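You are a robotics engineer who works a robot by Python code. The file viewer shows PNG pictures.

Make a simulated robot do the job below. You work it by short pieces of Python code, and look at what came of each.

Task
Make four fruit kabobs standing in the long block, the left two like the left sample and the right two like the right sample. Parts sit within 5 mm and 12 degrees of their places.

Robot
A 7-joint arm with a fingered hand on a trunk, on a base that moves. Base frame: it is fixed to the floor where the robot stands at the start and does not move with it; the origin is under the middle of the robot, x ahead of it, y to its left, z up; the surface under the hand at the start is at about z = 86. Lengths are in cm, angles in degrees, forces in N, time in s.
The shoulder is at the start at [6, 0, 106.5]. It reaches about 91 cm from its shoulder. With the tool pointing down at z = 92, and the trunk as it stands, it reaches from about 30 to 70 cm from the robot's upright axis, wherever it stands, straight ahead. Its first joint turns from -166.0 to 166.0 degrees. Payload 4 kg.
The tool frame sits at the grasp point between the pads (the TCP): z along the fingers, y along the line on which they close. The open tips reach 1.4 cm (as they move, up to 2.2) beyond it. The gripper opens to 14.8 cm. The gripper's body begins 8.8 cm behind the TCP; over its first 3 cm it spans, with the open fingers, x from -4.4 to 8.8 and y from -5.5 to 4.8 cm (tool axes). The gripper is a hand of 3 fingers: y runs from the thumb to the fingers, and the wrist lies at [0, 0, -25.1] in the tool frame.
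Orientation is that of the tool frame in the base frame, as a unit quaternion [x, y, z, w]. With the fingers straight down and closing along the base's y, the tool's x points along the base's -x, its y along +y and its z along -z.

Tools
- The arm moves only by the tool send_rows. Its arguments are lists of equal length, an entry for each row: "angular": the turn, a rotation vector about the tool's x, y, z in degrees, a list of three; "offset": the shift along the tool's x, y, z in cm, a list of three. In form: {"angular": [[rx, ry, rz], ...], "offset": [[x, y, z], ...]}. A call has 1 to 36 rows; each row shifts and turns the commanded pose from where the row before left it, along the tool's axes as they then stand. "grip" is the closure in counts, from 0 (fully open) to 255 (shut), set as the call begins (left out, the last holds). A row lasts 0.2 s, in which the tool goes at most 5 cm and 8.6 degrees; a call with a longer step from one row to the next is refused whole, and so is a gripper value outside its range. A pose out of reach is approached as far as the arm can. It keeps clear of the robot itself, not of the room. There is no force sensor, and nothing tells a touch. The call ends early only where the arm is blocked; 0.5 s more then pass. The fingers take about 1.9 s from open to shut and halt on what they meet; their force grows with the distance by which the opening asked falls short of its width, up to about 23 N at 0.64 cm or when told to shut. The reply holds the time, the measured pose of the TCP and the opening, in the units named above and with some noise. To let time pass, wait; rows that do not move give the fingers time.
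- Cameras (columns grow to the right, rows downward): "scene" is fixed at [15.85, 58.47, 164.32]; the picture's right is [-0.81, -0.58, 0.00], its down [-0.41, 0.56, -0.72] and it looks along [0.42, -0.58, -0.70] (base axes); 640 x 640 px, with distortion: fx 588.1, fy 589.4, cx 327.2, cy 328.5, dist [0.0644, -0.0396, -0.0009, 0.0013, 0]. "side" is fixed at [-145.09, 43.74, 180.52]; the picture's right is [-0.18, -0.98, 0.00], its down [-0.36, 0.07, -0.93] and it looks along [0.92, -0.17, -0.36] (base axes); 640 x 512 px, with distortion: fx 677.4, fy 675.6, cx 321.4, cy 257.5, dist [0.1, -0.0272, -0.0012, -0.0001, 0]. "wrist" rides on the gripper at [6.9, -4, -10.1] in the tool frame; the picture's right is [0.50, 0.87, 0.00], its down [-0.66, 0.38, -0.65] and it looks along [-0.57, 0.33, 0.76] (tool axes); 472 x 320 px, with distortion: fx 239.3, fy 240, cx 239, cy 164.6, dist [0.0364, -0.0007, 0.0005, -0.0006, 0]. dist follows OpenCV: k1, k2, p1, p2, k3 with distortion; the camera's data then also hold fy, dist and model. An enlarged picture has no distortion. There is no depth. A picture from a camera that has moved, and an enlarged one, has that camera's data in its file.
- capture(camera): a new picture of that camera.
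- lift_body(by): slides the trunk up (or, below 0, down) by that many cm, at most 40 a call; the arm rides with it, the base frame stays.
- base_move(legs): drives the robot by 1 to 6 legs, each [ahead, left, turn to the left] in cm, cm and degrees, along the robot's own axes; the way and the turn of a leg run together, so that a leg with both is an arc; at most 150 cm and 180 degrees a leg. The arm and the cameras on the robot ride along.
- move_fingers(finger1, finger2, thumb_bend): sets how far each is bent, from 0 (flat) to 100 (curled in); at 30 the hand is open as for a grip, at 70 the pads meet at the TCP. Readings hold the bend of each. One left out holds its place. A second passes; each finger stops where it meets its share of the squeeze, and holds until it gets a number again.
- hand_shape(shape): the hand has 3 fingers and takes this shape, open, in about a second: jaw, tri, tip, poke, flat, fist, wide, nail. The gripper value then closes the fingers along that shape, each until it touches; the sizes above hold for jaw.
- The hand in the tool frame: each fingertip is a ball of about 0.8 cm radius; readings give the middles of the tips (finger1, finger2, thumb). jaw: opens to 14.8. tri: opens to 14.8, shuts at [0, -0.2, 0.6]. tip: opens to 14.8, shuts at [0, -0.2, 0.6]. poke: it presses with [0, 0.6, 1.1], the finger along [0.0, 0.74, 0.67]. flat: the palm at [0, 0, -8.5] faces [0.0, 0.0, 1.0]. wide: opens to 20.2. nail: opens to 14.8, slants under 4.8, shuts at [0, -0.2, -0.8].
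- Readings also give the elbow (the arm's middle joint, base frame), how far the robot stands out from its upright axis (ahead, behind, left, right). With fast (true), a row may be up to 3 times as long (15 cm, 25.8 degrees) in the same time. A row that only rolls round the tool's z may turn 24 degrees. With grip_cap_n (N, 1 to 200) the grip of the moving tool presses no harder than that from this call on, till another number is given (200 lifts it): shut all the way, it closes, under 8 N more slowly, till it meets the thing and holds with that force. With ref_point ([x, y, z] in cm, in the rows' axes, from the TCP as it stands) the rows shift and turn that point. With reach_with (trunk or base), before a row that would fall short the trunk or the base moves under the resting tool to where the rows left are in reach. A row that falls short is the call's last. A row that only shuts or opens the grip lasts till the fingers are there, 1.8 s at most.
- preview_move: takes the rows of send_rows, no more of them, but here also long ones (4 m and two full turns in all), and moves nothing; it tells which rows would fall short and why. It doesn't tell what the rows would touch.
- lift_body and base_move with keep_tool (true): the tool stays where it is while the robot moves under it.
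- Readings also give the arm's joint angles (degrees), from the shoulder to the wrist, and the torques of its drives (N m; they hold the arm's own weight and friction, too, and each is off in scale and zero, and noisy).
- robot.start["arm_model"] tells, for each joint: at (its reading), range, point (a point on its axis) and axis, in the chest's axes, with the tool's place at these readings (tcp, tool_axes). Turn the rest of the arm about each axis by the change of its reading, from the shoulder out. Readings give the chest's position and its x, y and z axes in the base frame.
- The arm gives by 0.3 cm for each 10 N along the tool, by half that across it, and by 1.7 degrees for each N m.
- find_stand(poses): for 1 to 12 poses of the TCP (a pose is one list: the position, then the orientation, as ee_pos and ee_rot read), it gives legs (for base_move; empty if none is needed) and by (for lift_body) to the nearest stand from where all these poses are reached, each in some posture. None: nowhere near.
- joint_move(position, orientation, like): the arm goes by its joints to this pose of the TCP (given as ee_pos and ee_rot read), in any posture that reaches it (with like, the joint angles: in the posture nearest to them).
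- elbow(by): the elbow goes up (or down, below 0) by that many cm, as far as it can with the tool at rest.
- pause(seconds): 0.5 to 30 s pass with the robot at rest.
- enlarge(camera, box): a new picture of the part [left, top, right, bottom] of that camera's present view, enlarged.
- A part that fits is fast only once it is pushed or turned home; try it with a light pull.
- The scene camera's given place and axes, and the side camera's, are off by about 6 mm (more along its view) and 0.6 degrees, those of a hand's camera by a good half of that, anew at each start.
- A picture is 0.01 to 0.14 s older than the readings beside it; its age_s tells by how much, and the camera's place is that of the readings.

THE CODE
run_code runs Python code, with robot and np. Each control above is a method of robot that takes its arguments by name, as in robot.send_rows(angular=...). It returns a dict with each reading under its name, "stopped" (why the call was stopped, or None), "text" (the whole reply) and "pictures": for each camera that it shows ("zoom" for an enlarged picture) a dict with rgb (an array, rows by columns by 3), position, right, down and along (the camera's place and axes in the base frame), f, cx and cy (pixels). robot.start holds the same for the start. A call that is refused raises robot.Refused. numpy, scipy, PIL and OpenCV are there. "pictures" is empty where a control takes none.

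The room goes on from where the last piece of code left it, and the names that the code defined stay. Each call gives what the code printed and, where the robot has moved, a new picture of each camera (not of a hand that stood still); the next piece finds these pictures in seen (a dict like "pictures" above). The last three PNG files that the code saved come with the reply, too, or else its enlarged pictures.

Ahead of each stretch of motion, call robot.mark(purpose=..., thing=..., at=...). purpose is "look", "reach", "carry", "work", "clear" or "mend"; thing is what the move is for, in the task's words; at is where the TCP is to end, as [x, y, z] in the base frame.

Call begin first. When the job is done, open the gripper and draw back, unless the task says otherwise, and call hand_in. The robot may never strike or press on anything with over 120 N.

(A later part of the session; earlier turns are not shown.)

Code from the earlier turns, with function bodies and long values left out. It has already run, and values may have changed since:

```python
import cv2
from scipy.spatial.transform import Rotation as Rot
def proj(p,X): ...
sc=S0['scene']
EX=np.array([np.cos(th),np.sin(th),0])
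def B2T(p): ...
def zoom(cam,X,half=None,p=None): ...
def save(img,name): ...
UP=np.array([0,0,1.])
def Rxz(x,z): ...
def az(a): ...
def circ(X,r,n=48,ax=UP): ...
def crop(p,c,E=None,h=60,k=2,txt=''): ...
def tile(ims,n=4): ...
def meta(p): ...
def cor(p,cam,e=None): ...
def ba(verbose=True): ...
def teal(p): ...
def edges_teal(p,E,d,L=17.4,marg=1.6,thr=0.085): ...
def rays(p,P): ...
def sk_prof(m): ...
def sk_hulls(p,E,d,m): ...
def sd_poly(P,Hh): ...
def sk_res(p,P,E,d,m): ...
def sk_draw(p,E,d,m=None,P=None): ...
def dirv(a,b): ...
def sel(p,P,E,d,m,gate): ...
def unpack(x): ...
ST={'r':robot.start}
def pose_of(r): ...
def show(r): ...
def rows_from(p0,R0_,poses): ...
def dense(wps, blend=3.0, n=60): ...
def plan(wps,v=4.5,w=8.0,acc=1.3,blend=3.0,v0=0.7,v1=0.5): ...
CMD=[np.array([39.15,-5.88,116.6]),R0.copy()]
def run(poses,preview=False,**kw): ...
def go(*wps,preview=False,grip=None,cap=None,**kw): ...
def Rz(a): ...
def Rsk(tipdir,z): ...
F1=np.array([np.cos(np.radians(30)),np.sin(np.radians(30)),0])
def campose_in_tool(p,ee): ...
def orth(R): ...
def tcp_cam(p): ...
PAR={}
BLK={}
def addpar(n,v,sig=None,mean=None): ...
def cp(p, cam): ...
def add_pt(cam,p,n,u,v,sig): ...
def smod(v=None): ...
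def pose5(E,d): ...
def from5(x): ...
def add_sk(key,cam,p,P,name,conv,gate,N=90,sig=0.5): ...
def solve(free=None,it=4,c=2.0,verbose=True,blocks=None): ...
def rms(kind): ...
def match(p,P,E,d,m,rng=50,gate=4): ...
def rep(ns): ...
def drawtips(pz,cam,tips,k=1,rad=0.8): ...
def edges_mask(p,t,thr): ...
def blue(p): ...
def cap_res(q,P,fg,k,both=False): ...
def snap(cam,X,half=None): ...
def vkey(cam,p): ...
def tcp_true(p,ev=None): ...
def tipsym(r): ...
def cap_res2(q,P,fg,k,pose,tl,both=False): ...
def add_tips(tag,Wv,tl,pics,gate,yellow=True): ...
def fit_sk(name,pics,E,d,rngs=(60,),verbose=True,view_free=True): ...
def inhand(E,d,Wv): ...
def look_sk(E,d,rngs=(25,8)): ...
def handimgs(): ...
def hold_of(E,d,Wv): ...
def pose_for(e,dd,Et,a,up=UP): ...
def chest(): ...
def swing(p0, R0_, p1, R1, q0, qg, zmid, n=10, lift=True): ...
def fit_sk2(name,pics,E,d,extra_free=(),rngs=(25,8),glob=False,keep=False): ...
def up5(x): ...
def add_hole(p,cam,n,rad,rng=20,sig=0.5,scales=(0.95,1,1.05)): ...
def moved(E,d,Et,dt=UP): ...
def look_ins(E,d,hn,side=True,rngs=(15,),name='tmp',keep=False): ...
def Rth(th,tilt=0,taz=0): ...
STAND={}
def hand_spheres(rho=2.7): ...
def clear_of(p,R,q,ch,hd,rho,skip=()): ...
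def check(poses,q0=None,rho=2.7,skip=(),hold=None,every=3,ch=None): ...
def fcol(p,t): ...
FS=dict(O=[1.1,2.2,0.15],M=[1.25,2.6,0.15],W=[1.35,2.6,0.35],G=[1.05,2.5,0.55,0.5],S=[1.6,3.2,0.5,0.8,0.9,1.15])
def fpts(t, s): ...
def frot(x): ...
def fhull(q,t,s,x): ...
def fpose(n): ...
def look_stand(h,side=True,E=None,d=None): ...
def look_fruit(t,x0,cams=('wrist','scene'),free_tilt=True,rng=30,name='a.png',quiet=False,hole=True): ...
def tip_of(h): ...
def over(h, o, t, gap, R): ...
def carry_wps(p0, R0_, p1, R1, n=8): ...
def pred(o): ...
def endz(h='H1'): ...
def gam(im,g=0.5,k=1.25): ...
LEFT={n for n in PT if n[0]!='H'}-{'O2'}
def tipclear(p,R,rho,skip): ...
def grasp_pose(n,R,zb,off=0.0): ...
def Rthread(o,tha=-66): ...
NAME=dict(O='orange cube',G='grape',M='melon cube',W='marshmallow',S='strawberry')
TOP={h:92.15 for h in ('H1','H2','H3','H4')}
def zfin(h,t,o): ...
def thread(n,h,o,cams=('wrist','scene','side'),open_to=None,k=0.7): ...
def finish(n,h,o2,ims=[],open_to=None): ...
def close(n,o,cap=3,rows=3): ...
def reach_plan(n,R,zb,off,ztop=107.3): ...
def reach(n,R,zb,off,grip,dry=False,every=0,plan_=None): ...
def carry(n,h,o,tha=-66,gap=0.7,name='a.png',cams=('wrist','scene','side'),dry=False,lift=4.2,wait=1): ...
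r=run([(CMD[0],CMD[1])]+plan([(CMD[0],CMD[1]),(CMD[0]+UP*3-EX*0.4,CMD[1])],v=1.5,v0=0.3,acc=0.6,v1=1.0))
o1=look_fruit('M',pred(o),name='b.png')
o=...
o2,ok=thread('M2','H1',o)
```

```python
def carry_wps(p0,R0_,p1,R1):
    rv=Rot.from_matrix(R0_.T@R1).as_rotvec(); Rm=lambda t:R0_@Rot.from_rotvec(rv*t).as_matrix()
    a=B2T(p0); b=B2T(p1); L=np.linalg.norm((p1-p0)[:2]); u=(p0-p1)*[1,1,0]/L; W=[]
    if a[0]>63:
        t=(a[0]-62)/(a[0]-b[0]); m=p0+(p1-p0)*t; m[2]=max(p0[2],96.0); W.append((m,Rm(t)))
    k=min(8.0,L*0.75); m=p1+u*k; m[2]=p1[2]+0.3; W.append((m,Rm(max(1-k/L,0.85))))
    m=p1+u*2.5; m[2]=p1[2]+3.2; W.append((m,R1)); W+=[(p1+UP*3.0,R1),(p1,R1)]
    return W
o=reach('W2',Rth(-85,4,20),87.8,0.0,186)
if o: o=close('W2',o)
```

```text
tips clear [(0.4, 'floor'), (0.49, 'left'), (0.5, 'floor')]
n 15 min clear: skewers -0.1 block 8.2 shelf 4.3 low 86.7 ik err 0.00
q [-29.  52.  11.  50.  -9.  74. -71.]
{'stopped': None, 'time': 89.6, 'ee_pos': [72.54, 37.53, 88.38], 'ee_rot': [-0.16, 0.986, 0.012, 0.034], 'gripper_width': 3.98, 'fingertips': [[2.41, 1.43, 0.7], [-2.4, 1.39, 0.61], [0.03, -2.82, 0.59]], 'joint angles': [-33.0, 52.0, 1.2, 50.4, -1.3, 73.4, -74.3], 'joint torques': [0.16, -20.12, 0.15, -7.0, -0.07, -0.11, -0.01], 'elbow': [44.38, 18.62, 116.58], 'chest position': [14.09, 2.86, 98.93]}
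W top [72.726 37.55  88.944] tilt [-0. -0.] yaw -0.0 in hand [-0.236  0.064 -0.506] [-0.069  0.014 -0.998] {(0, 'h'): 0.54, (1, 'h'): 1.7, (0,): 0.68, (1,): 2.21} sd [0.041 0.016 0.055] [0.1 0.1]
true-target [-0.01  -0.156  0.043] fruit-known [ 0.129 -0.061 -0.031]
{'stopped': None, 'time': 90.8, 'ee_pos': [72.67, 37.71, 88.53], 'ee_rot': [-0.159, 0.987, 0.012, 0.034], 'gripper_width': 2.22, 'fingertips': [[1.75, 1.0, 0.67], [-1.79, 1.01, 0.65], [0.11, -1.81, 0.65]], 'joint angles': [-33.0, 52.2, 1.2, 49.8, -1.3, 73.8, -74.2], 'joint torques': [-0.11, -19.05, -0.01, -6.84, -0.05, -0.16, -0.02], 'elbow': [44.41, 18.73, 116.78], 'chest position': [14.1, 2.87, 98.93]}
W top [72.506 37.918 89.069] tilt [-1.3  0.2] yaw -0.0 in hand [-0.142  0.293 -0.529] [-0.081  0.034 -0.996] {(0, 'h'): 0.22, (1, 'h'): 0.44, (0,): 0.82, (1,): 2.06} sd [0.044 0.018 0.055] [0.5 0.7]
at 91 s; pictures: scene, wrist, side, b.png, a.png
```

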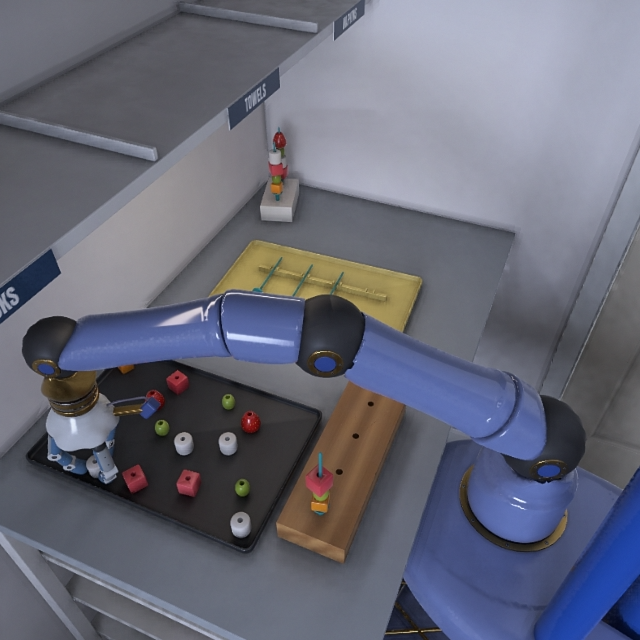

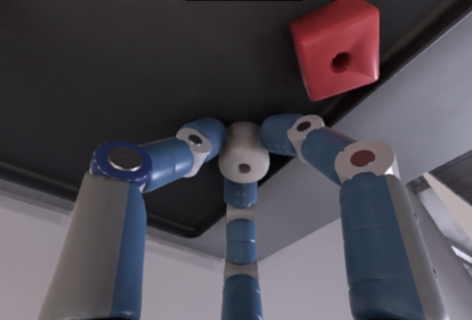

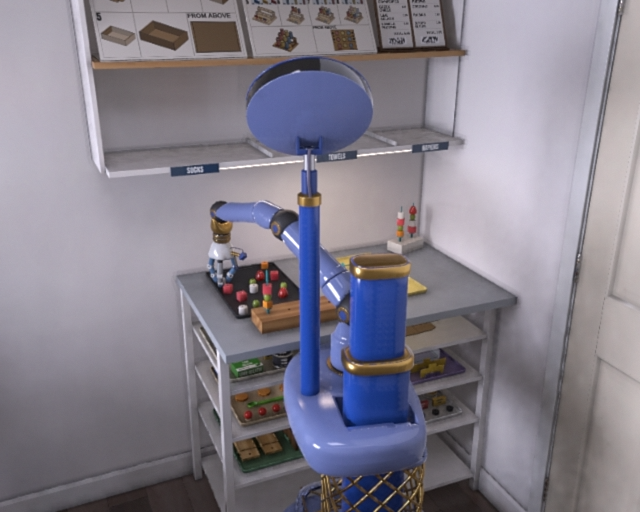

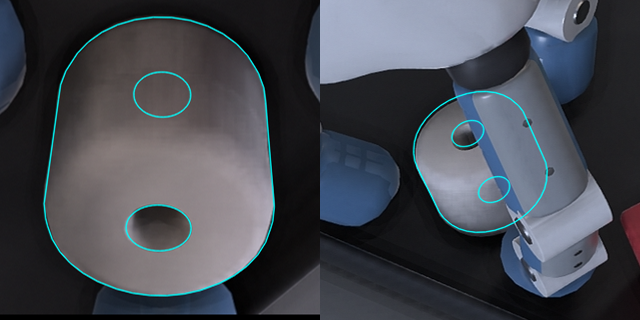

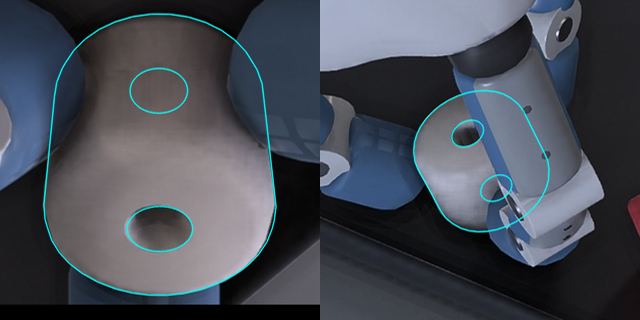

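```python
ims=look_stand('H1'); save(np.hstack([i[:512,160:480] for i in ims]),'b.png')
o=carry('W2','H1',o,wait=0)
```

```text
H1 end-hole [ 0.019  0.041 -2.978] dir [-0.001  0.002  1.   ] tip-hole [ 0.001  0.07  14.179] {0: 1.01, 1: 0.89} [0.018 0.015 0.018 0.001 0.001]
n 14 min clear: skewers 1.7 block 10.3 shelf 4.5 low 87.7 ik err 0.00
{'stopped': None, 'time': 94.0, 'ee_pos': [40.0, 25.14, 106.8], 'ee_rot': [-0.318, 0.947, 0.029, 0.033], 'gripper_width': 2.24, 'fingertips': [[1.75, 1.0, 0.67], [-1.79, 1.01, 0.65], [-0.05, -1.72, 0.6]], 'joint angles': [-38.0, -14.3, 7.2, 111.6, 3.1, 77.8, -82.4], 'joint torques': [-0.04, -3.72, -0.14, -7.44, 0.07, -0.03, -0.02], 'elbow': [15.96, 0.11, 132.44], 'chest position': [14.09, 2.86, 98.92]}
W top [ 39.949  25.44  107.393] tilt [1.8 0.3] yaw 18.9 in hand [-0.154  0.32  -0.55 ] [-0.065  0.004 -0.998] {(0, 'h'): 0.63, (1, 'h'): 0.37, (0,): 1.06, (1,): 0.95, (2,): 1.61} sd [0.013 0.015 0.017] [0.5 0.5]
moved in hand [-0.012  0.026 -0.02 ] bottom - tip [-0.25   0.059  0.549]
at 94 s; pictures: scene, wrist, side, b.png, a.png
```

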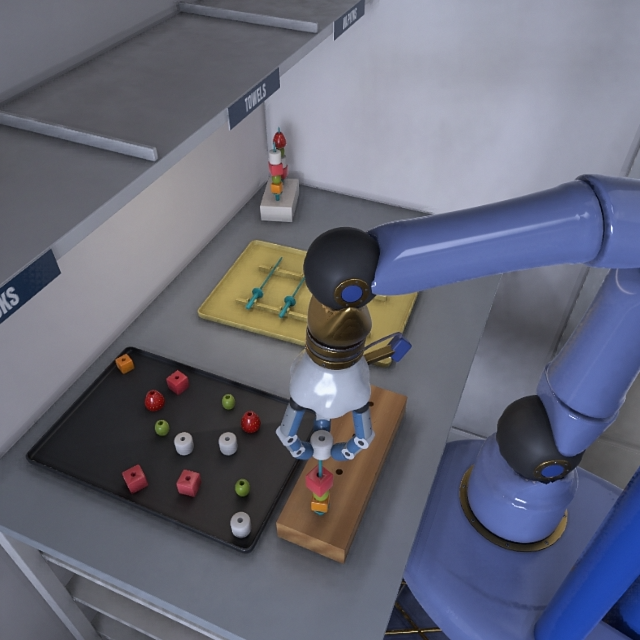

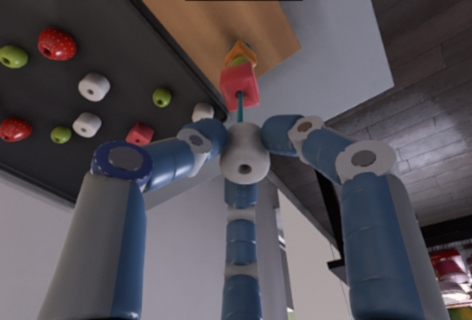

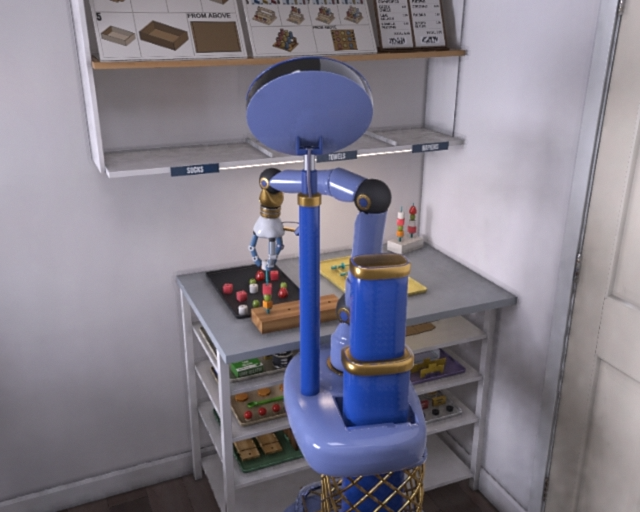

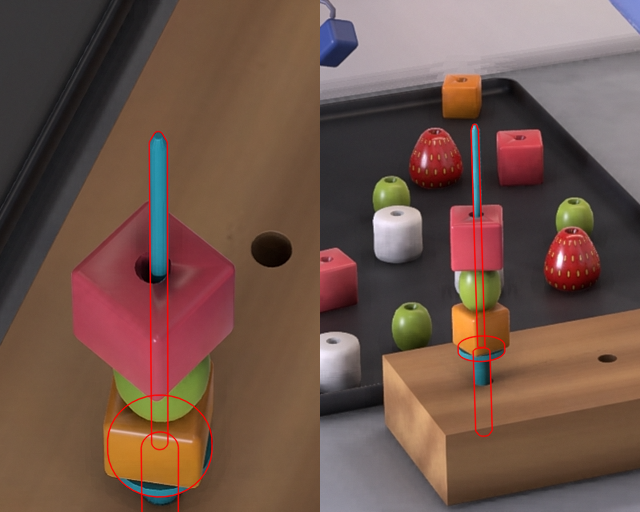

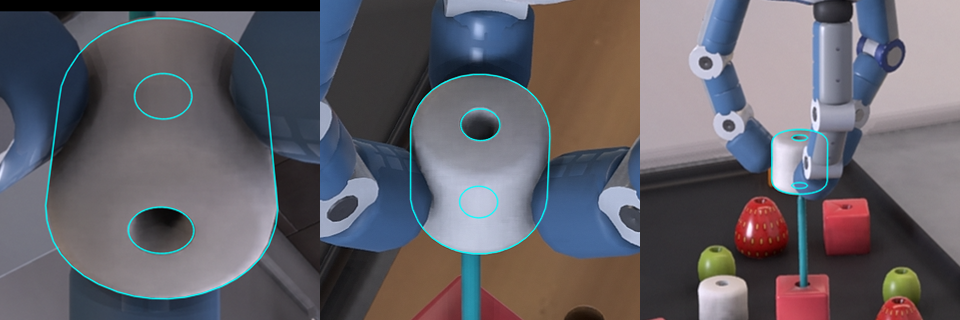

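```python
def thread(n,h,o,cams=('wrist','scene','side'),open_to=None,k=0.6,g=0.8):
    t=n[0]; ax=frot(o['x'])[:,2]; bot=o['x'][:3]-ax*FS[t][1]; tp=tip_of(h); axn=ax*(1-k)+UP*k; axn/=np.linalg.norm(axn)
    pA,RA=moved(bot,ax,np.r_[bot[:2]+g*(tp-bot)[:2],tp[2]+0.3],axn)
    r=go((pA,RA),(pA-UP*(FS[t][1]+0.8),RA),v=0.9,v0=0.25,acc=0.22,v1=0.7,blend=0.1)
    o2=look_fruit(t,pred(o),cams=cams,name=None,quiet=True)
    slip=np.linalg.norm(o2['top']-o['top']); tilt=np.degrees(np.linalg.norm(o2['x'][3:5])); off=(o2['x'][:3]-tp)[:2]
    print('after 3 cm: slip %.2f tilt %.1f top-tip'%(slip,tilt),off,'in hand',o2['top'],'true-cmd',o2['tcp'][0]-CMD[0],'stopped',r['stopped'])
    ims=o2['ims']
    if slip>0.3 or tilt>7 or np.linalg.norm(off)>0.45 or r['stopped']: save(np.hstack(ims),'a.png'); print('HOLD'); return o2,False
    ok=finish(n,h,o2,ims,open_to); return o2,ok
print('true-cmd',o['tcp'][0]-CMD[0])
o2,ok=thread('W2','H1',o); print(ok)
```

```text
true-cmd [-0.231 -0.05  -0.174]
after 3 cm: slip 0.05 tilt 0.8 top-tip [0.038 0.05 ] in hand [-0.108  0.341 -0.544] true-cmd [-0.1    0.029 -0.149] stopped None
{'stopped': None, 'time': 97.9, 'ee_pos': [40.55, 25.1, 101.64], 'ee_rot': [-0.317, 0.948, 0.02, 0.031], 'gripper_width': 4.08, 'fingertips': [[2.53, 1.42, 0.6], [-2.51, 1.45, 0.62], [-0.01, -2.88, 0.56]], 'joint angles': [-37.9, -12.4, 7.7, 119.3, 2.4, 68.8, -82.3], 'joint torques': [0.06, -4.55, -0.16, -6.75, -0.03, -0.11, -0.02], 'elbow': [16.8, 0.77, 132.58], 'chest position': [14.09, 2.86, 98.92]}
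rests with its top at 102.01 (expected 101.90) off axis [0.067 0.086] tilt [ 0.129 -0.464]
True
at 98 s; pictures: scene, wrist, side, a.png
```

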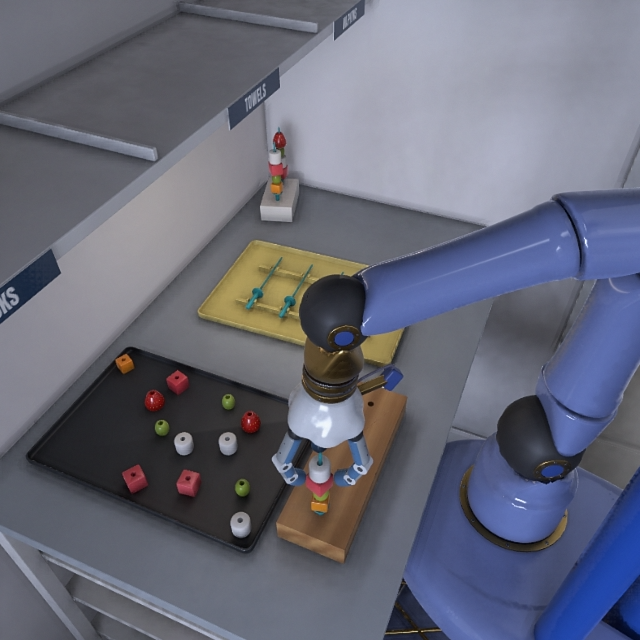

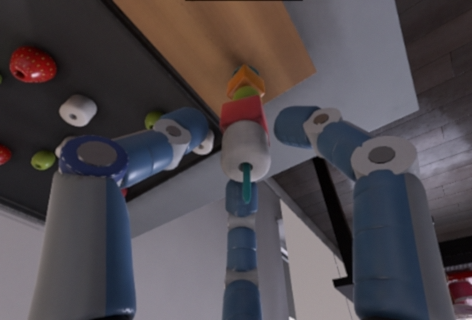

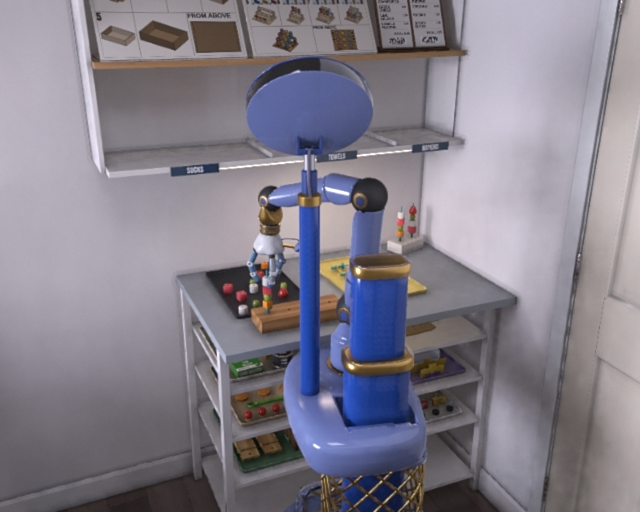

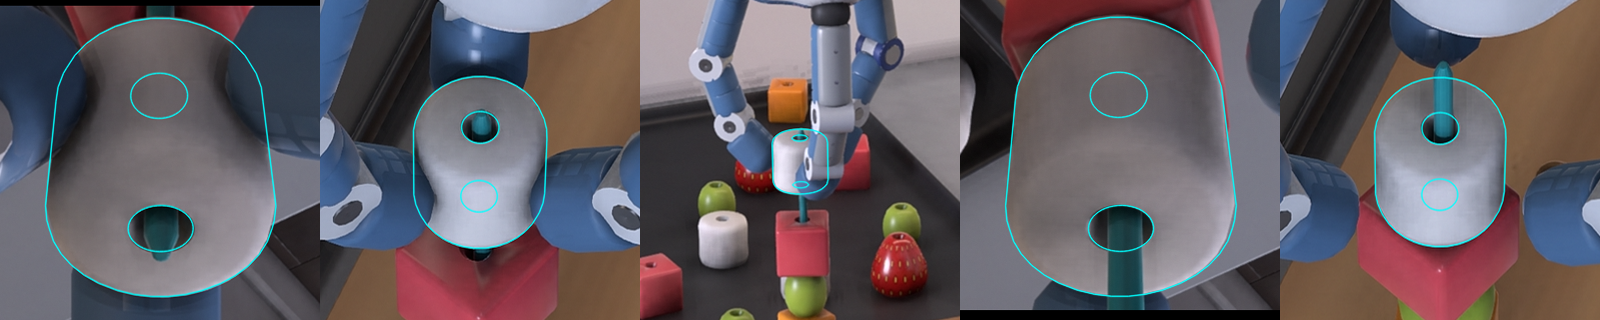

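```python
CMD[0]=CMD[0]+np.array([-0.13,-0.02,0.0])
def reach_sk(i,ztop=107.3,dry=False,every=0,tilt=0):
    E,d=from5(PAR['K%d'%i]); dh=d*[1,1,0]; dh/=np.linalg.norm(dh); Rp=Rot.from_rotvec(dh*np.radians(tilt)).as_matrix()@Rsk(dh,-UP)
    pg=E+d*9.4-Rp@(F1*0.42+UP*0.56); p0,R0_=CMD; rv=Rot.from_matrix(R0_.T@Rp).as_rotvec(); Rm=lambda s:R0_@Rot.from_rotvec(rv*s).as_matrix()
    top=p0.copy(); top[2]=max(ztop,p0[2]); L=np.linalg.norm((pg-top)[:2]); u=(pg-top)*[1,1,0]/L
    W1_=[(p0,R0_),(top+UP*0.5,R0_),(top+u*6+UP*0.5,Rm(0.12))]
    m=top+(pg-top)*0.55; m[2]=98.5; W_=W1_+[(m,Rm(0.7)),(pg-u*1.5+UP*5.5,Rp),(pg+UP*4,Rp),(pg,Rp)]
    poses=plan(W_,blend=1.8,v0=0.8,v1=0.3,acc=1.1); q=check(poses,rho=2.8,every=every); print(q.round(0))
    tx=run(poses,preview=True)['text']
    if dry or not tx.startswith('every row'): print(tx); return
    robot.mark(purpose='reach',thing='skewer',at=pg.tolist())
    k=next(j for j,(p,_) in enumerate(poses) if p[2]>104.5)+1
    r=run(poses[:k]); r=run(poses[k:],grip=212,grip_cap_n=4); show(r)
    return E,d,Rp
def look_lying(i,name=None):
    E,d=from5(PAR['K%d'%i]); Wv=robot.capture(camera='wrist')['pictures']['wrist']; q=cp(Wv,'wrist'); vk=vkey('wrist',Wv); pics=[]
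    for s_ in (2.5,9,15):
        u,v=proj(q,E+d*s_)
        if 5<u<467 and 5<v<315: pics.append(('wrist',zoom('wrist',E+d*s_,55,q)))
    ED=[edges_teal(p,None,None) for c,p in pics]; PAR['tmp']=PAR['K%d'%i].copy()
    for stage,(gate,c) in enumerate(((None,100),(5,4),(2.5,2))):
        for j,((cam,p),P) in enumerate(zip(pics,ED)):
            add_sk(('sk','tmp',j),cam,p,match(cp(p,cam),P,E,d,smod(),rng=25,gate=5) if gate is None else P,'tmp',from5,gate or 1e3)
        ks=[k for k in BLK if k[:2]==('sk','tmp')]; solve(free=[vk],it=3,c=c,verbose=False,blocks=ks)
    rr={k[1]:v for k,v in rms('sk').items() if k[0]=='tmp'}
    for k in ks: del BLK[k]
    ih=inhand(E,d,cor(meta(Wv),'wrist',PAR[vk])); print(ih,rr,PAR[vk])
    b=zoom('scene',E+d*9,35,cp(sc,'scene'))
    save(np.hstack([sk_draw(cp(pics[1][1],'wrist'),E,d,smod())[:319],cv2.resize(sk_draw(cp(b,'scene'),E,d,smod()),(319,319),interpolation=cv2.INTER_AREA)]),name or 'a.png'); return ih
out=reach_sk(1,every=2)
if out: E,d,Rp=out; ih=look_lying(1)
```

```text
0 [ 45.   15.2 102.9] skewers -0.2 block 11.2 shelf 20.3 low 101.3  [-38. -13.   8. 118.   2.  71. -82.] 0.0
2 [ 45.5  13.8 107.8] skewers 2.7 block 16.0 shelf 19.7 low 106.1  [-35. -14.   8. 110.   3.  80. -86.] 0.0
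4 [ 48.5   6.  106. ] skewers 7.6 block 14.3 shelf 16.4 low 104.4  [ -18.  -14.    8.  113.    3.   78. -104.] 0.0
6 [ 51.4  -1.4 102.4] skewers 13.1 block 10.7 shelf 13.2 low 100.8  [  -4.   -9.    8.  115.    3.   72. -120.] 0.0
8 [54.3 -8.8 98.8] skewers 20.1 block 7.4 shelf 10.8 low 97.2  [   7.   -1.    8.  113.    1.   67. -133.] 0.0
10 [ 57.4 -16.8  96.7] skewers 21.5 block 9.4 shelf 8.7 low 95.2  [  16.    9.    8.  105.   -1.   66. -142.] 0.0
12 [ 60.5 -24.7  94.7] skewers 21.3 block 16.2 shelf 7.4 low 93.2  [  23.   20.    8.   93.   -3.   67. -150.] 0.0
14 [ 62.3 -29.4  91.1] skewers 21.3 block 16.1 shelf 9.4 low 89.6  [  26.   29.    8.   86.   -4.   65. -153.] 0.0
16 [ 62.3 -29.4  88.4] skewers 21.3 block 16.0 shelf 11.8 low 86.9  [  26.   31.    8.   88.   -4.   61. -152.] 0.0
n 17 min clear: skewers -0.2 block 7.4 shelf 7.4 low 86.9 ik err 0.00
[  26.   31.    8.   88.   -4.   61. -152.]
{'stopped': None, 'time': 102.4, 'ee_pos': [67.35, -14.56, 88.32], 'ee_rot': [-0.388, 0.922, 0.001, 0.001], 'gripper_width': 2.6, 'fingertips': [[1.71, 0.97, 0.61], [-1.65, 1.02, 0.65], [-0.03, -2.01, 0.56]], 'joint angles': [2.8, 32.8, -25.2, 88.5, 15.4, 62.2, -167.1], 'joint torques': [-0.4, -15.3, -2.03, -6.32, -0.06, -0.08, 0.03], 'elbow': [41.06, 0.44, 125.2], 'chest position': [14.1, 2.86, 98.92]}
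{'s': np.float64(9.42), 'lat': np.float64(0.16), 'z': np.float64(0.53), 'yaw': np.float64(0.3), 'pitch': np.float64(-0.1)} {0: 1.94, 1: 1.43, 2: 1.25} [ 0.006 -0.009  0.044  0.085  0.157 -0.247]
at 102 s; pictures: scene, wrist, side, a.png
```

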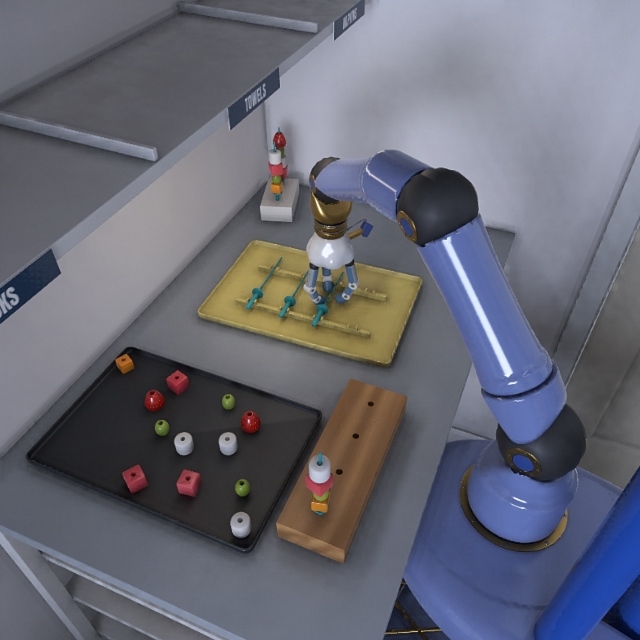

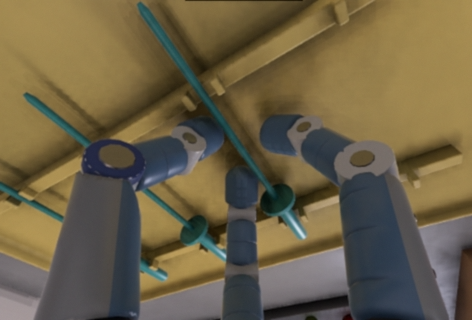

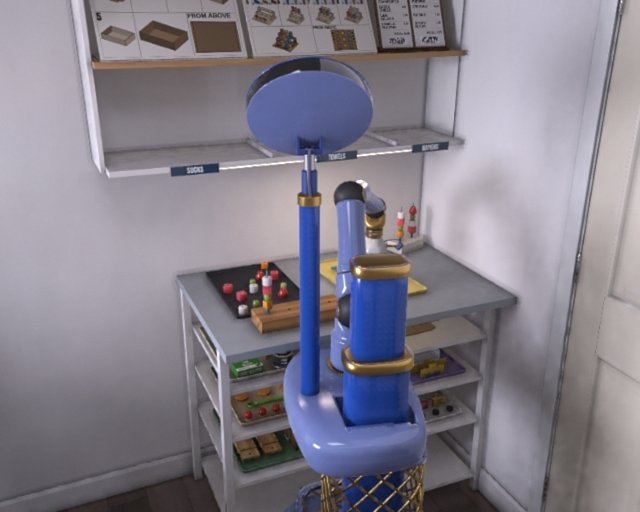

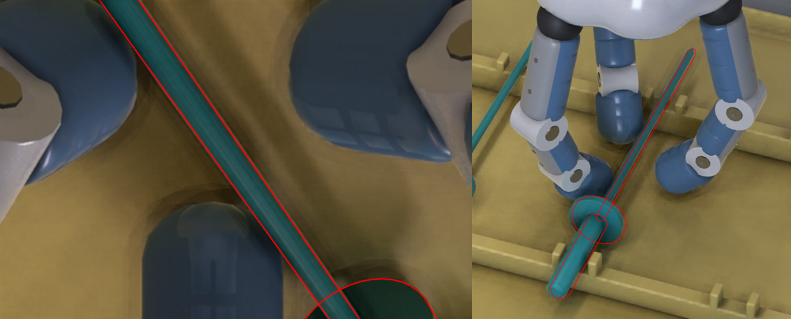

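```python
def grip_sk(ih,E,d,Rp):
    dl=Rp@(F1*(ih['lat']+0.0)+UP*(ih['z']-0.55)*(abs(ih['z']-0.55)>0.08))
    if np.linalg.norm(dl)>0.08: r=run([(CMD[0]+dl,Rp)])
    r=robot.move_fingers(finger1=72); r=robot.pause(seconds=1.6); ST['r']=r; print(r['time'],r['bend'],r['fingertips'])
    return look_sk(E-Rp@F1*0.15,d)
E1,d1,Wv,pics=grip_sk(ih,E,d,Rp)
```

```text
105.6 [70.0, 64.0, 63.0] [[0.8, 0.5, 0.46], [-1.65, 1.02, 0.65], [-0.03, -2.01, 0.56]]
tmp [64.504 -5.556 87.828 -1.3    0.001] [0.006 0.008 0.014 0.001 0.003] {('tmp', 0): 1.98, ('tmp', 1): 1.38, ('tmp', 2): 1.08, ('tmp', 3): 3.89}
{'s': np.float64(9.4), 'lat': np.float64(-0.04), 'z': np.float64(0.5), 'yaw': np.float64(0.0), 'pitch': np.float64(-0.4)}
at 106 s; pictures: scene, wrist, side, a.png, b.png
```

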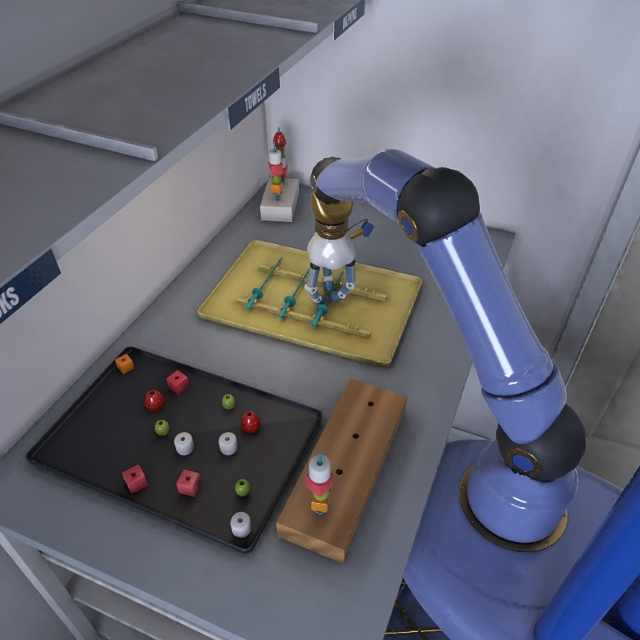

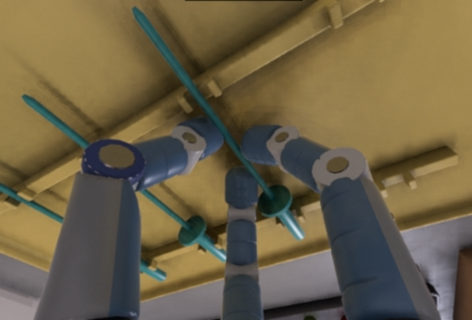

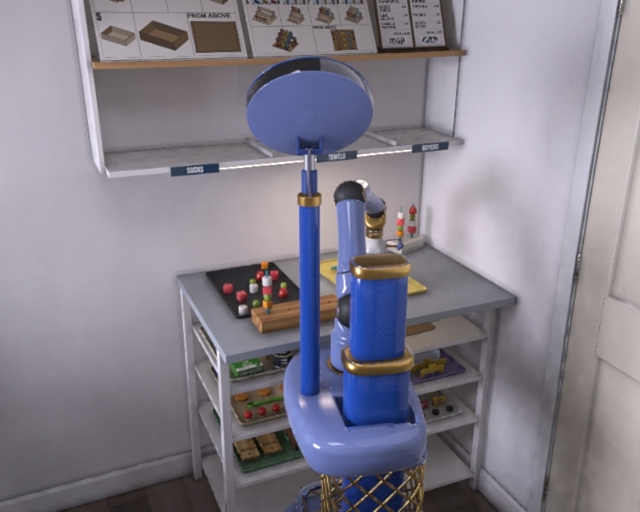

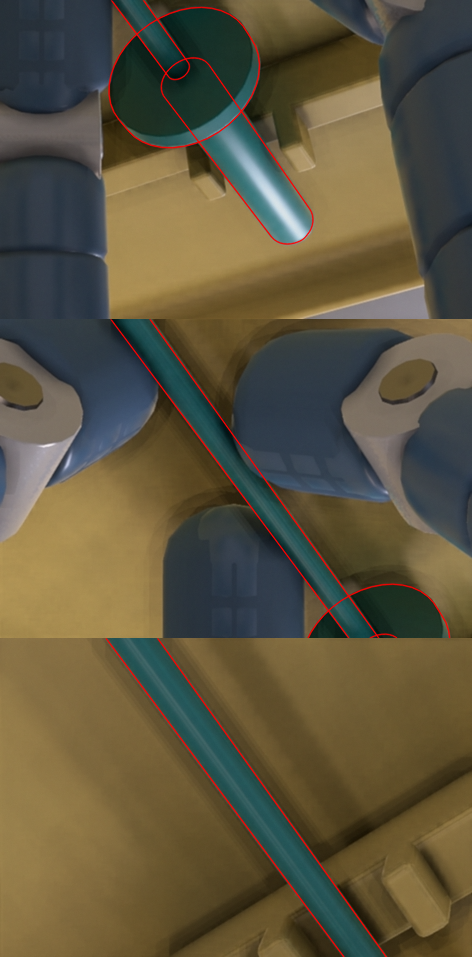

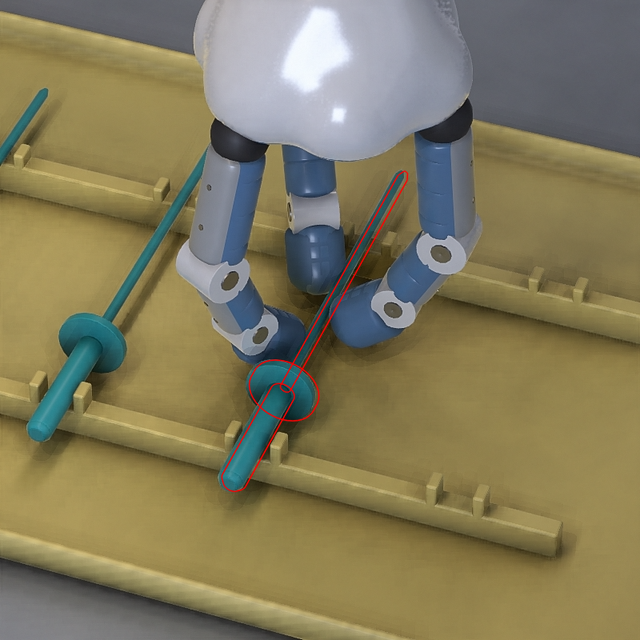

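```python
def lift_sk(h,E1,d1,wait=3):
    robot.mark(purpose='carry',thing='skewer',at=(PAR[h]+UP*6.5).tolist())
    r=run([(CMD[0],CMD[1])]*wait+plan([(CMD[0],CMD[1]),(CMD[0]+UP*2,CMD[1])],v=1.0,v0=0.3,acc=0.4,v1=0.8)); show(r)
    return look_sk(E1+UP*2,d1)
def plan_ins(h,E2,d2,Wv,a=105,zmid=102.5,every=3,gap=1.2):
    e_h,d_h=hold_of(E2,d2,Wv); p1,R1=pose_for(e_h,d_h,PAR[h]+UP*gap,a); p0=CMD[0]+UP*2.5
    W_,qa,qb,e=swing(p0,CMD[1],p1+UP*2.5,R1,ST['r']['joint angles'],[5,25,0,130,65,98,-15],zmid)
    poses=plan([(CMD[0],CMD[1]),(p0,CMD[1])]+W_+[(p1+UP*2.5,R1),(p1,R1)],v=4.2,w=8.0,blend=2.0,v1=0.3)
    check(poses+[(p1-UP*(gap+3.3),R1)],rho=2.0,hold=(e_h,d_h),every=every)
    dm=min(np.linalg.norm((p+R@(e_h+d_h*s_)-PAR[k])[:2]) for p,R in poses for s_ in np.linspace(0,17.1,10) for k in STAND); print('skewer to kabobs',round(dm,1))
    print(run((poses+[(p1-UP*(gap+3.3),R1)])[:36],preview=True)['text'])
    return poses,e_h,d_h
E2,d2,Wv,pics=lift_sk('H2',E1,d1)
poses,e_h,d_h=plan_ins('H2',E2,d2,Wv)
```

```text
{'stopped': None, 'time': 107.7, 'ee_pos': [67.01, -14.54, 90.39], 'ee_rot': [-0.388, 0.922, 0.001, 0.001], 'gripper_width': 0.9, 'fingertips': [[0.52, 0.3, 0.38], [-1.8, 0.99, 0.53], [0.02, -2.02, 0.68]], 'joint angles': [2.7, 31.1, -25.3, 87.3, 14.3, 64.9, -166.4], 'joint torques': [-0.22, -15.13, -1.68, -6.58, -0.09, 0.02, 0.03], 'elbow': [40.36, 0.32, 126.16], 'chest position': [14.11, 2.85, 98.92]}
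tmp [64.769 -5.292 89.773 -1.313  0.015] [0.007 0.01  0.016 0.001 0.003] {('tmp', 0): 1.78, ('tmp', 1): 1.28, ('tmp', 2): 0.74, ('tmp', 3): 1.65}
{'s': np.float64(9.49), 'lat': np.float64(-0.21), 'z': np.float64(0.6), 'yaw': np.float64(0.8), 'pitch': np.float64(-1.0)}
0 [ 62.1 -29.4  91.8] skewers 19.3 block 15.8 shelf 8.9 low 90.3 end [ 62.1 -20.   91. ] tip [ 62.6 -37.1  91.3] [   3.   30.  -25.   86.   14.   67. -166.] 0.0
3 [ 60.4 -25.1  95.7] skewers 20.2 block 16.0 shelf 6.2 low 93.8 end [ 63.2 -16.   96.2] tip [ 58.5 -32.4  94.1] [   3.   27.  -25.   84.   17.   80. -149.] 0.0
6 [ 58.3 -19.8  98.3] skewers 20.3 block 12.9 shelf 5.9 low 96.2 end [ 64.1 -12.4  99.7] tip [ 53.8 -25.6  96.2] [   2.   25.  -25.   85.   22.   90. -128.] 0.0
9 [ 56.1 -14.5 100.5] skewers 20.4 block 11.3 shelf 6.7 low 98.2 end [ 64.2  -9.6 101.3] tip [ 49.7 -18.2  98.8] [   1.   23.  -25.   89.   28.   99. -106.] 0.0
12 [ 53.9  -9.4 102.2] skewers 20.5 block 10.5 shelf 8.5 low 100.1 end [ 63.1  -6.9 101.1] tip [ 46.5 -10.9 102.1] [ -0.  20. -25.  95.  33. 105. -85.] 0.0
15 [ 51.8  -4.5 103.4] skewers 18.0 block 11.2 shelf 11.3 low 100.5 end [60.4 -3.9 99.6] tip [ 44.4  -4.4 105.6] [ -2.  18. -25. 102.  39. 109. -64.] 0.0
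18 [ 49.6   0.  104. ] skewers 13.7 block 9.8 shelf 14.9 low 99.6 end [56.4 -0.2 97.3] tip [ 43.7   1.  108.7] [ -5.  17. -25. 111.  45. 111. -44.] 0.0
21 [ 47.5   4.2 104. ] skewers 8.8 block 8.6 shelf 19.4 low 98.7 end [51.2  4.  95.3] tip [ 43.9   5.2 110.7] [ -8.  18. -25. 120.  51. 113. -26.] 0.0
24 [ 45.5   7.8 103.4] skewers 4.4 block 7.8 shelf 22.4 low 97.9 end [45.7  8.2 93.9] tip [ 44.8   8.3 111. ] [-11.  21. -25. 128.  56. 115. -12.] 0.0
27 [45.3  8.2 96.3] skewers 3.8 block 0.8 shelf 21.1 low 90.9 end [44.9  8.7 86.8] tip [ 44.9   8.7 103.9] [-11.  33. -25. 130.  55. 111. -23.] 0.0
n 28 min clear: skewers 3.8 block 0.8 shelf 5.9 low 90.3 ik err 0.00
skewer to kabobs 6.8
every row is in reach
fingertips at the last pose, as now bent (base frame): [[42.7, 19.1, 96.3], [41.1, 18.4, 94.5], [41.1, 18.5, 98.0]]
at 108 s; pictures: scene, wrist, side, a.png, b.png
```

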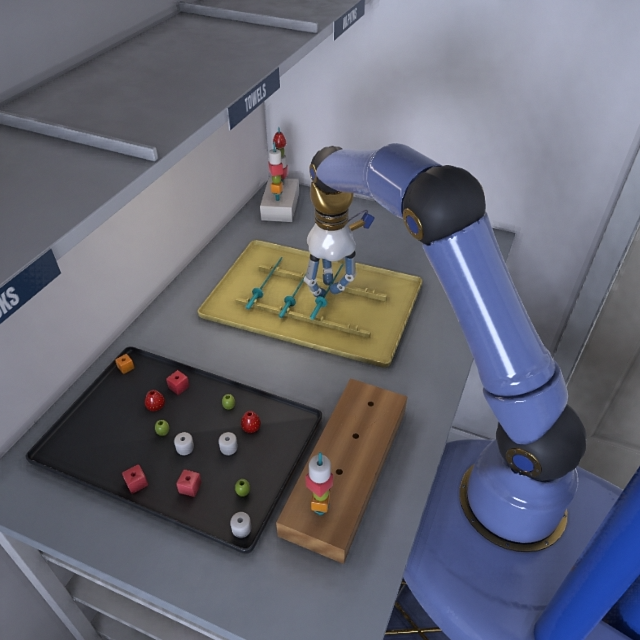

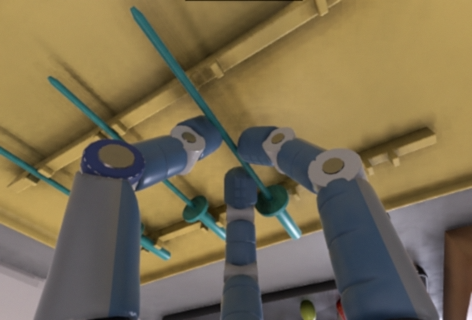

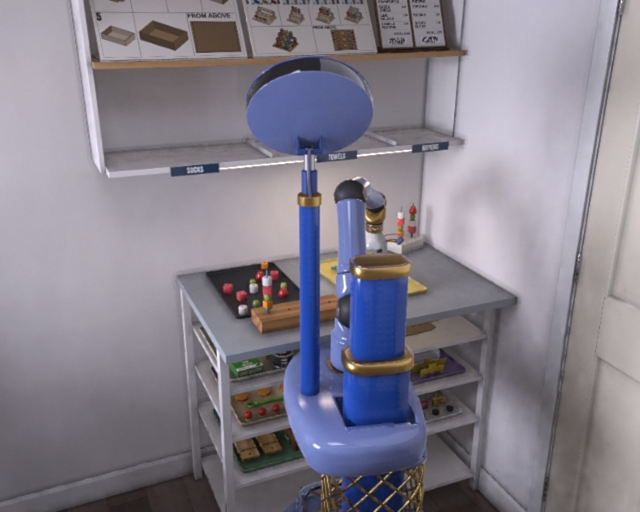

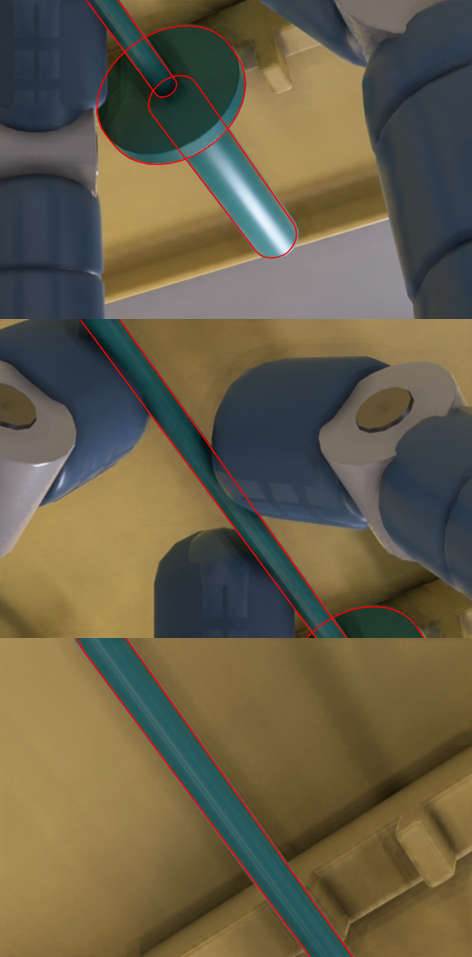

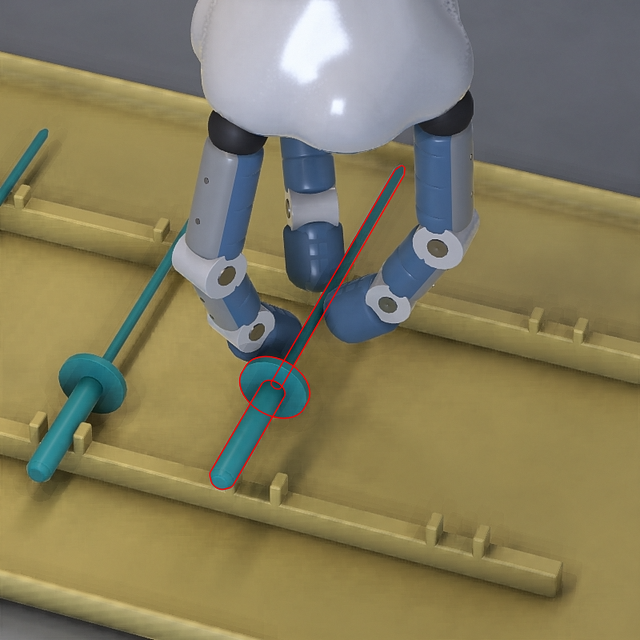

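```python
poses,e_h,d_h=plan_ins('H2',E2,d2,Wv,a=98,every=9)
r=run(poses); show(r)
def look_over(h,e_h,d_h,side=True):
    pt,Rt=pose_of(ST['r']); Wv=robot.capture(camera='wrist')['pictures']['wrist']
    pw=zoom('wrist',PAR[h]+UP*0.5,50,cp(Wv,'wrist')); save(add_hole(pw,'wrist',h,0.485),'b.png')
    return look_ins(pt+Rt@e_h,Rt@d_h,h,side=side,rngs=(35,10))
E3,d3,Wv=look_over('H2',e_h,d_h)
```

```text
0 [ 62.1 -29.4  91.7] skewers 19.3 block 15.8 shelf 8.9 low 90.2 end [ 62.1 -20.   91. ] tip [ 62.6 -37.1  91.3] [   3.   30.  -25.   86.   14.   67. -166.] 0.0
9 [ 56.2 -15.2 100.3] skewers 20.5 block 11.6 shelf 7.3 low 98.0 end [ 64.2 -10.3 101.4] tip [ 49.8 -19.   98.3] [   2.   22.  -25.   90.   28.   97. -108.] 0.0
18 [ 49.9  -1.1 103.9] skewers 13.8 block 10.2 shelf 15.6 low 99.8 end [57.3 -1.8 98. ] tip [ 43.6   0.2 107.9] [ -2.  15. -25. 112.  46. 108. -48.] 0.0
27 [ 45.2   8.2 100.8] skewers 4.1 block 5.3 shelf 24.3 low 95.4 end [44.9  8.7 91.3] tip [ 44.9   8.7 108.4] [ -8.  23. -25. 135.  59. 111. -15.] 0.0
28 [45.2  8.2 96.3] skewers 4.1 block 0.8 shelf 22.2 low 90.9 end [44.9  8.7 86.8] tip [ 44.9   8.7 103.9] [ -8.  31. -25. 135.  58. 109. -24.] 0.0
n 29 min clear: skewers 4.1 block 0.8 shelf 6.2 low 90.2 ik err 0.00
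skewer to kabobs 6.8
every row is in reach
fingertips at the last pose, as now bent (base frame): [[42.7, 18.9, 96.4], [41.0, 18.5, 94.5], [41.0, 18.5, 98.0]]
{'stopped': None, 'time': 113.6, 'ee_pos': [42.15, 18.27, 100.88], 'ee_rot': [-0.639, -0.314, -0.061, 0.7], 'gripper_width': 0.89, 'fingertips': [[0.52, 0.3, 0.38], [-1.8, 0.99, 0.53], [0.02, -2.02, 0.68]], 'joint angles': [-6.6, 22.5, -23.3, 134.6, 58.4, 110.1, -15.4], 'joint torques': [-0.16, -10.46, -0.83, -3.54, 0.2, 0.84, 0.01], 'elbow': [36.21, 3.14, 128.69], 'chest position': [14.1, 2.86, 98.92]}
{0: 1.58, 1: 1.27, 2: 2.07, 3: 1.24, 4: 1.35} view err [ 0.062  0.081 -0.008 -0.077  0.072 -0.012]
{'s': np.float64(9.46), 'lat': np.float64(-0.19), 'z': np.float64(0.53), 'yaw': np.float64(0.9), 'pitch': np.float64(-1.6)}
end - hole [0.032 0.073 1.255] dir [-0.    -0.015  1.   ] sd [0.01  0.011 0.012 0.001 0.001]
at 114 s; pictures: scene, wrist, side, b.png, a.png
```

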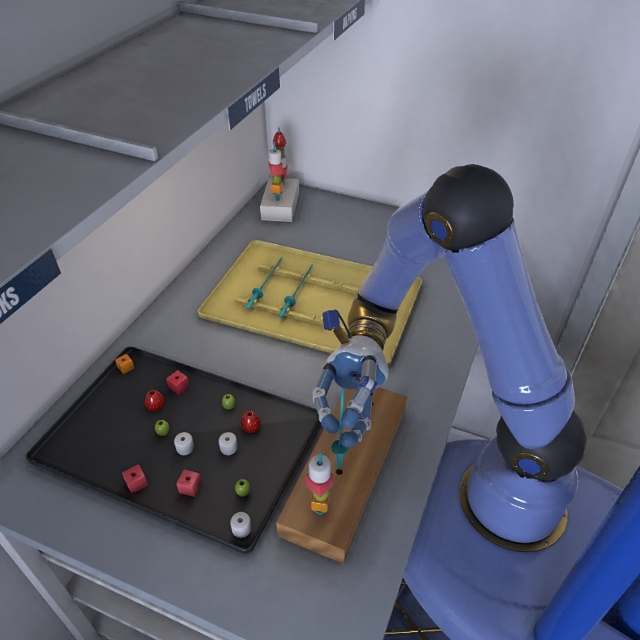

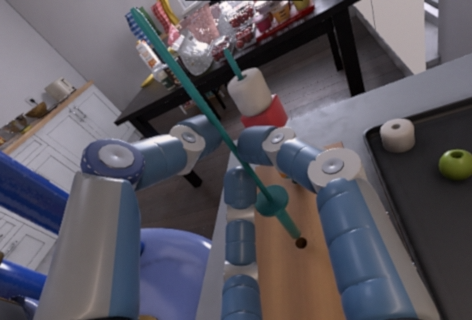

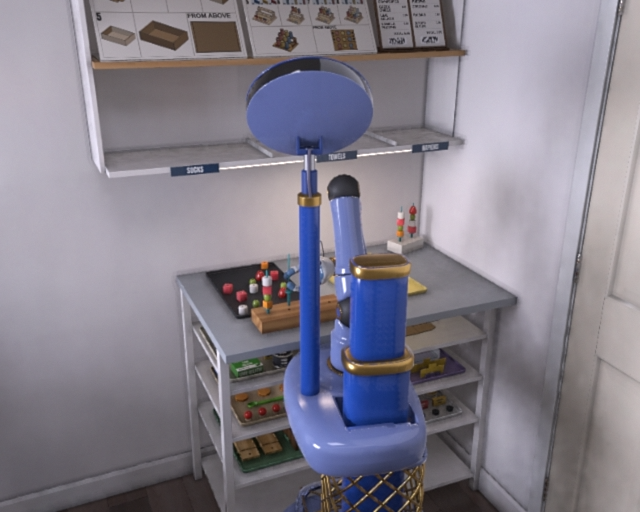

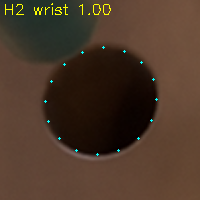

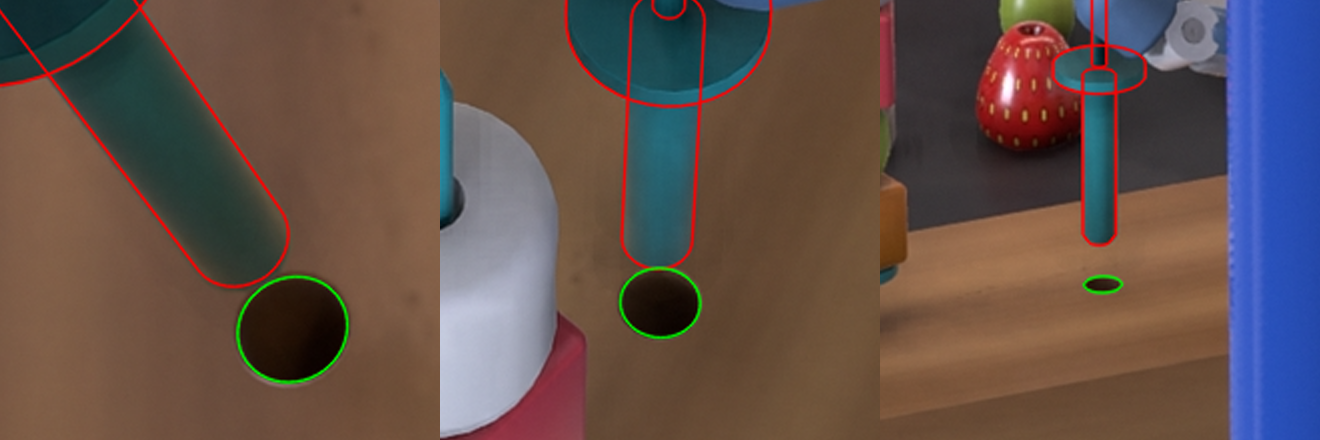

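```python
def insert(h,E3,d3,side=True):
    dn=d3*0.3+UP*0.7; dn/=np.linalg.norm(dn); Et=PAR[h]+UP*0.2; Et[:2]+=0.25*(E3-PAR[h])[:2]
    r=go(moved(E3,d3,Et,dn),v=0.6,v0=0.3,v1=0.2)
    E4,d4,Wv=look_ins(Et,UP,h,side=side); off=(E4-PAR[h])[:2]
    if np.linalg.norm(off)>0.16: print('NOT ALIGNED'); return E4,d4,False
    dl=np.r_[-0.7*off,0]; p=CMD[0]+dl; dz=E4[2]-PAR[h][2]
    r=go((p-UP*(dz-0.05),CMD[1]),(p-UP*(dz+3.1)-np.r_[d4[:2],0]*4,CMD[1]),v=0.6,v0=0.2,v1=0.2,acc=0.15,blend=0.1); show(r)
    E5,d5,Wv=look_ins(PAR[h]-UP*2.95,UP,h,side=side); return E5,d5,abs(E5[2]-PAR[h][2]+2.96)<0.15
E5,d5,ok=insert('H2',E3,d3); print(ok)
```

```text
{0: 1.36, 1: 1.26, 2: 2.61, 3: 1.29, 4: 1.24} view err [ 0.149 -0.048 -0.072  0.037  0.104 -0.011]
{'s': np.float64(9.41), 'lat': np.float64(-0.18), 'z': np.float64(0.5), 'yaw': np.float64(0.8), 'pitch': np.float64(-1.5)}
end - hole [0.104 0.068 0.278] dir [ 0.001 -0.001  1.   ] sd [0.014 0.014 0.019 0.001 0.001]
{'stopped': None, 'time': 116.2, 'ee_pos': [41.98, 18.42, 96.34], 'ee_rot': [-0.643, -0.314, -0.059, 0.696], 'gripper_width': 0.92, 'fingertips': [[0.67, 0.15, 0.38], [-1.8, 0.99, 0.53], [0.03, -2.08, 0.63]], 'joint angles': [-2.1, 29.3, -18.0, 134.8, 57.6, 105.3, -21.3], 'joint torques': [-0.34, -11.06, -0.44, -2.76, 0.17, 0.55, 0.01], 'elbow': [39.85, 2.42, 126.42], 'chest position': [14.09, 2.86, 98.9]}
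{0: 1.65, 1: 1.35, 2: 1.66, 3: 0.98, 4: 1.52} view err [ 0.038 -0.021 -0.048  0.043  0.048 -0.046]
{'s': np.float64(9.31), 'lat': np.float64(-0.2), 'z': np.float64(0.52), 'yaw': np.float64(0.8), 'pitch': np.float64(-1.1)}
end - hole [-0.034  0.006 -2.986] dir [-0.002  0.004  1.   ] sd [0.014 0.017 0.02  0.001 0.001]
True
at 116 s; pictures: scene, wrist, side, a.png
```

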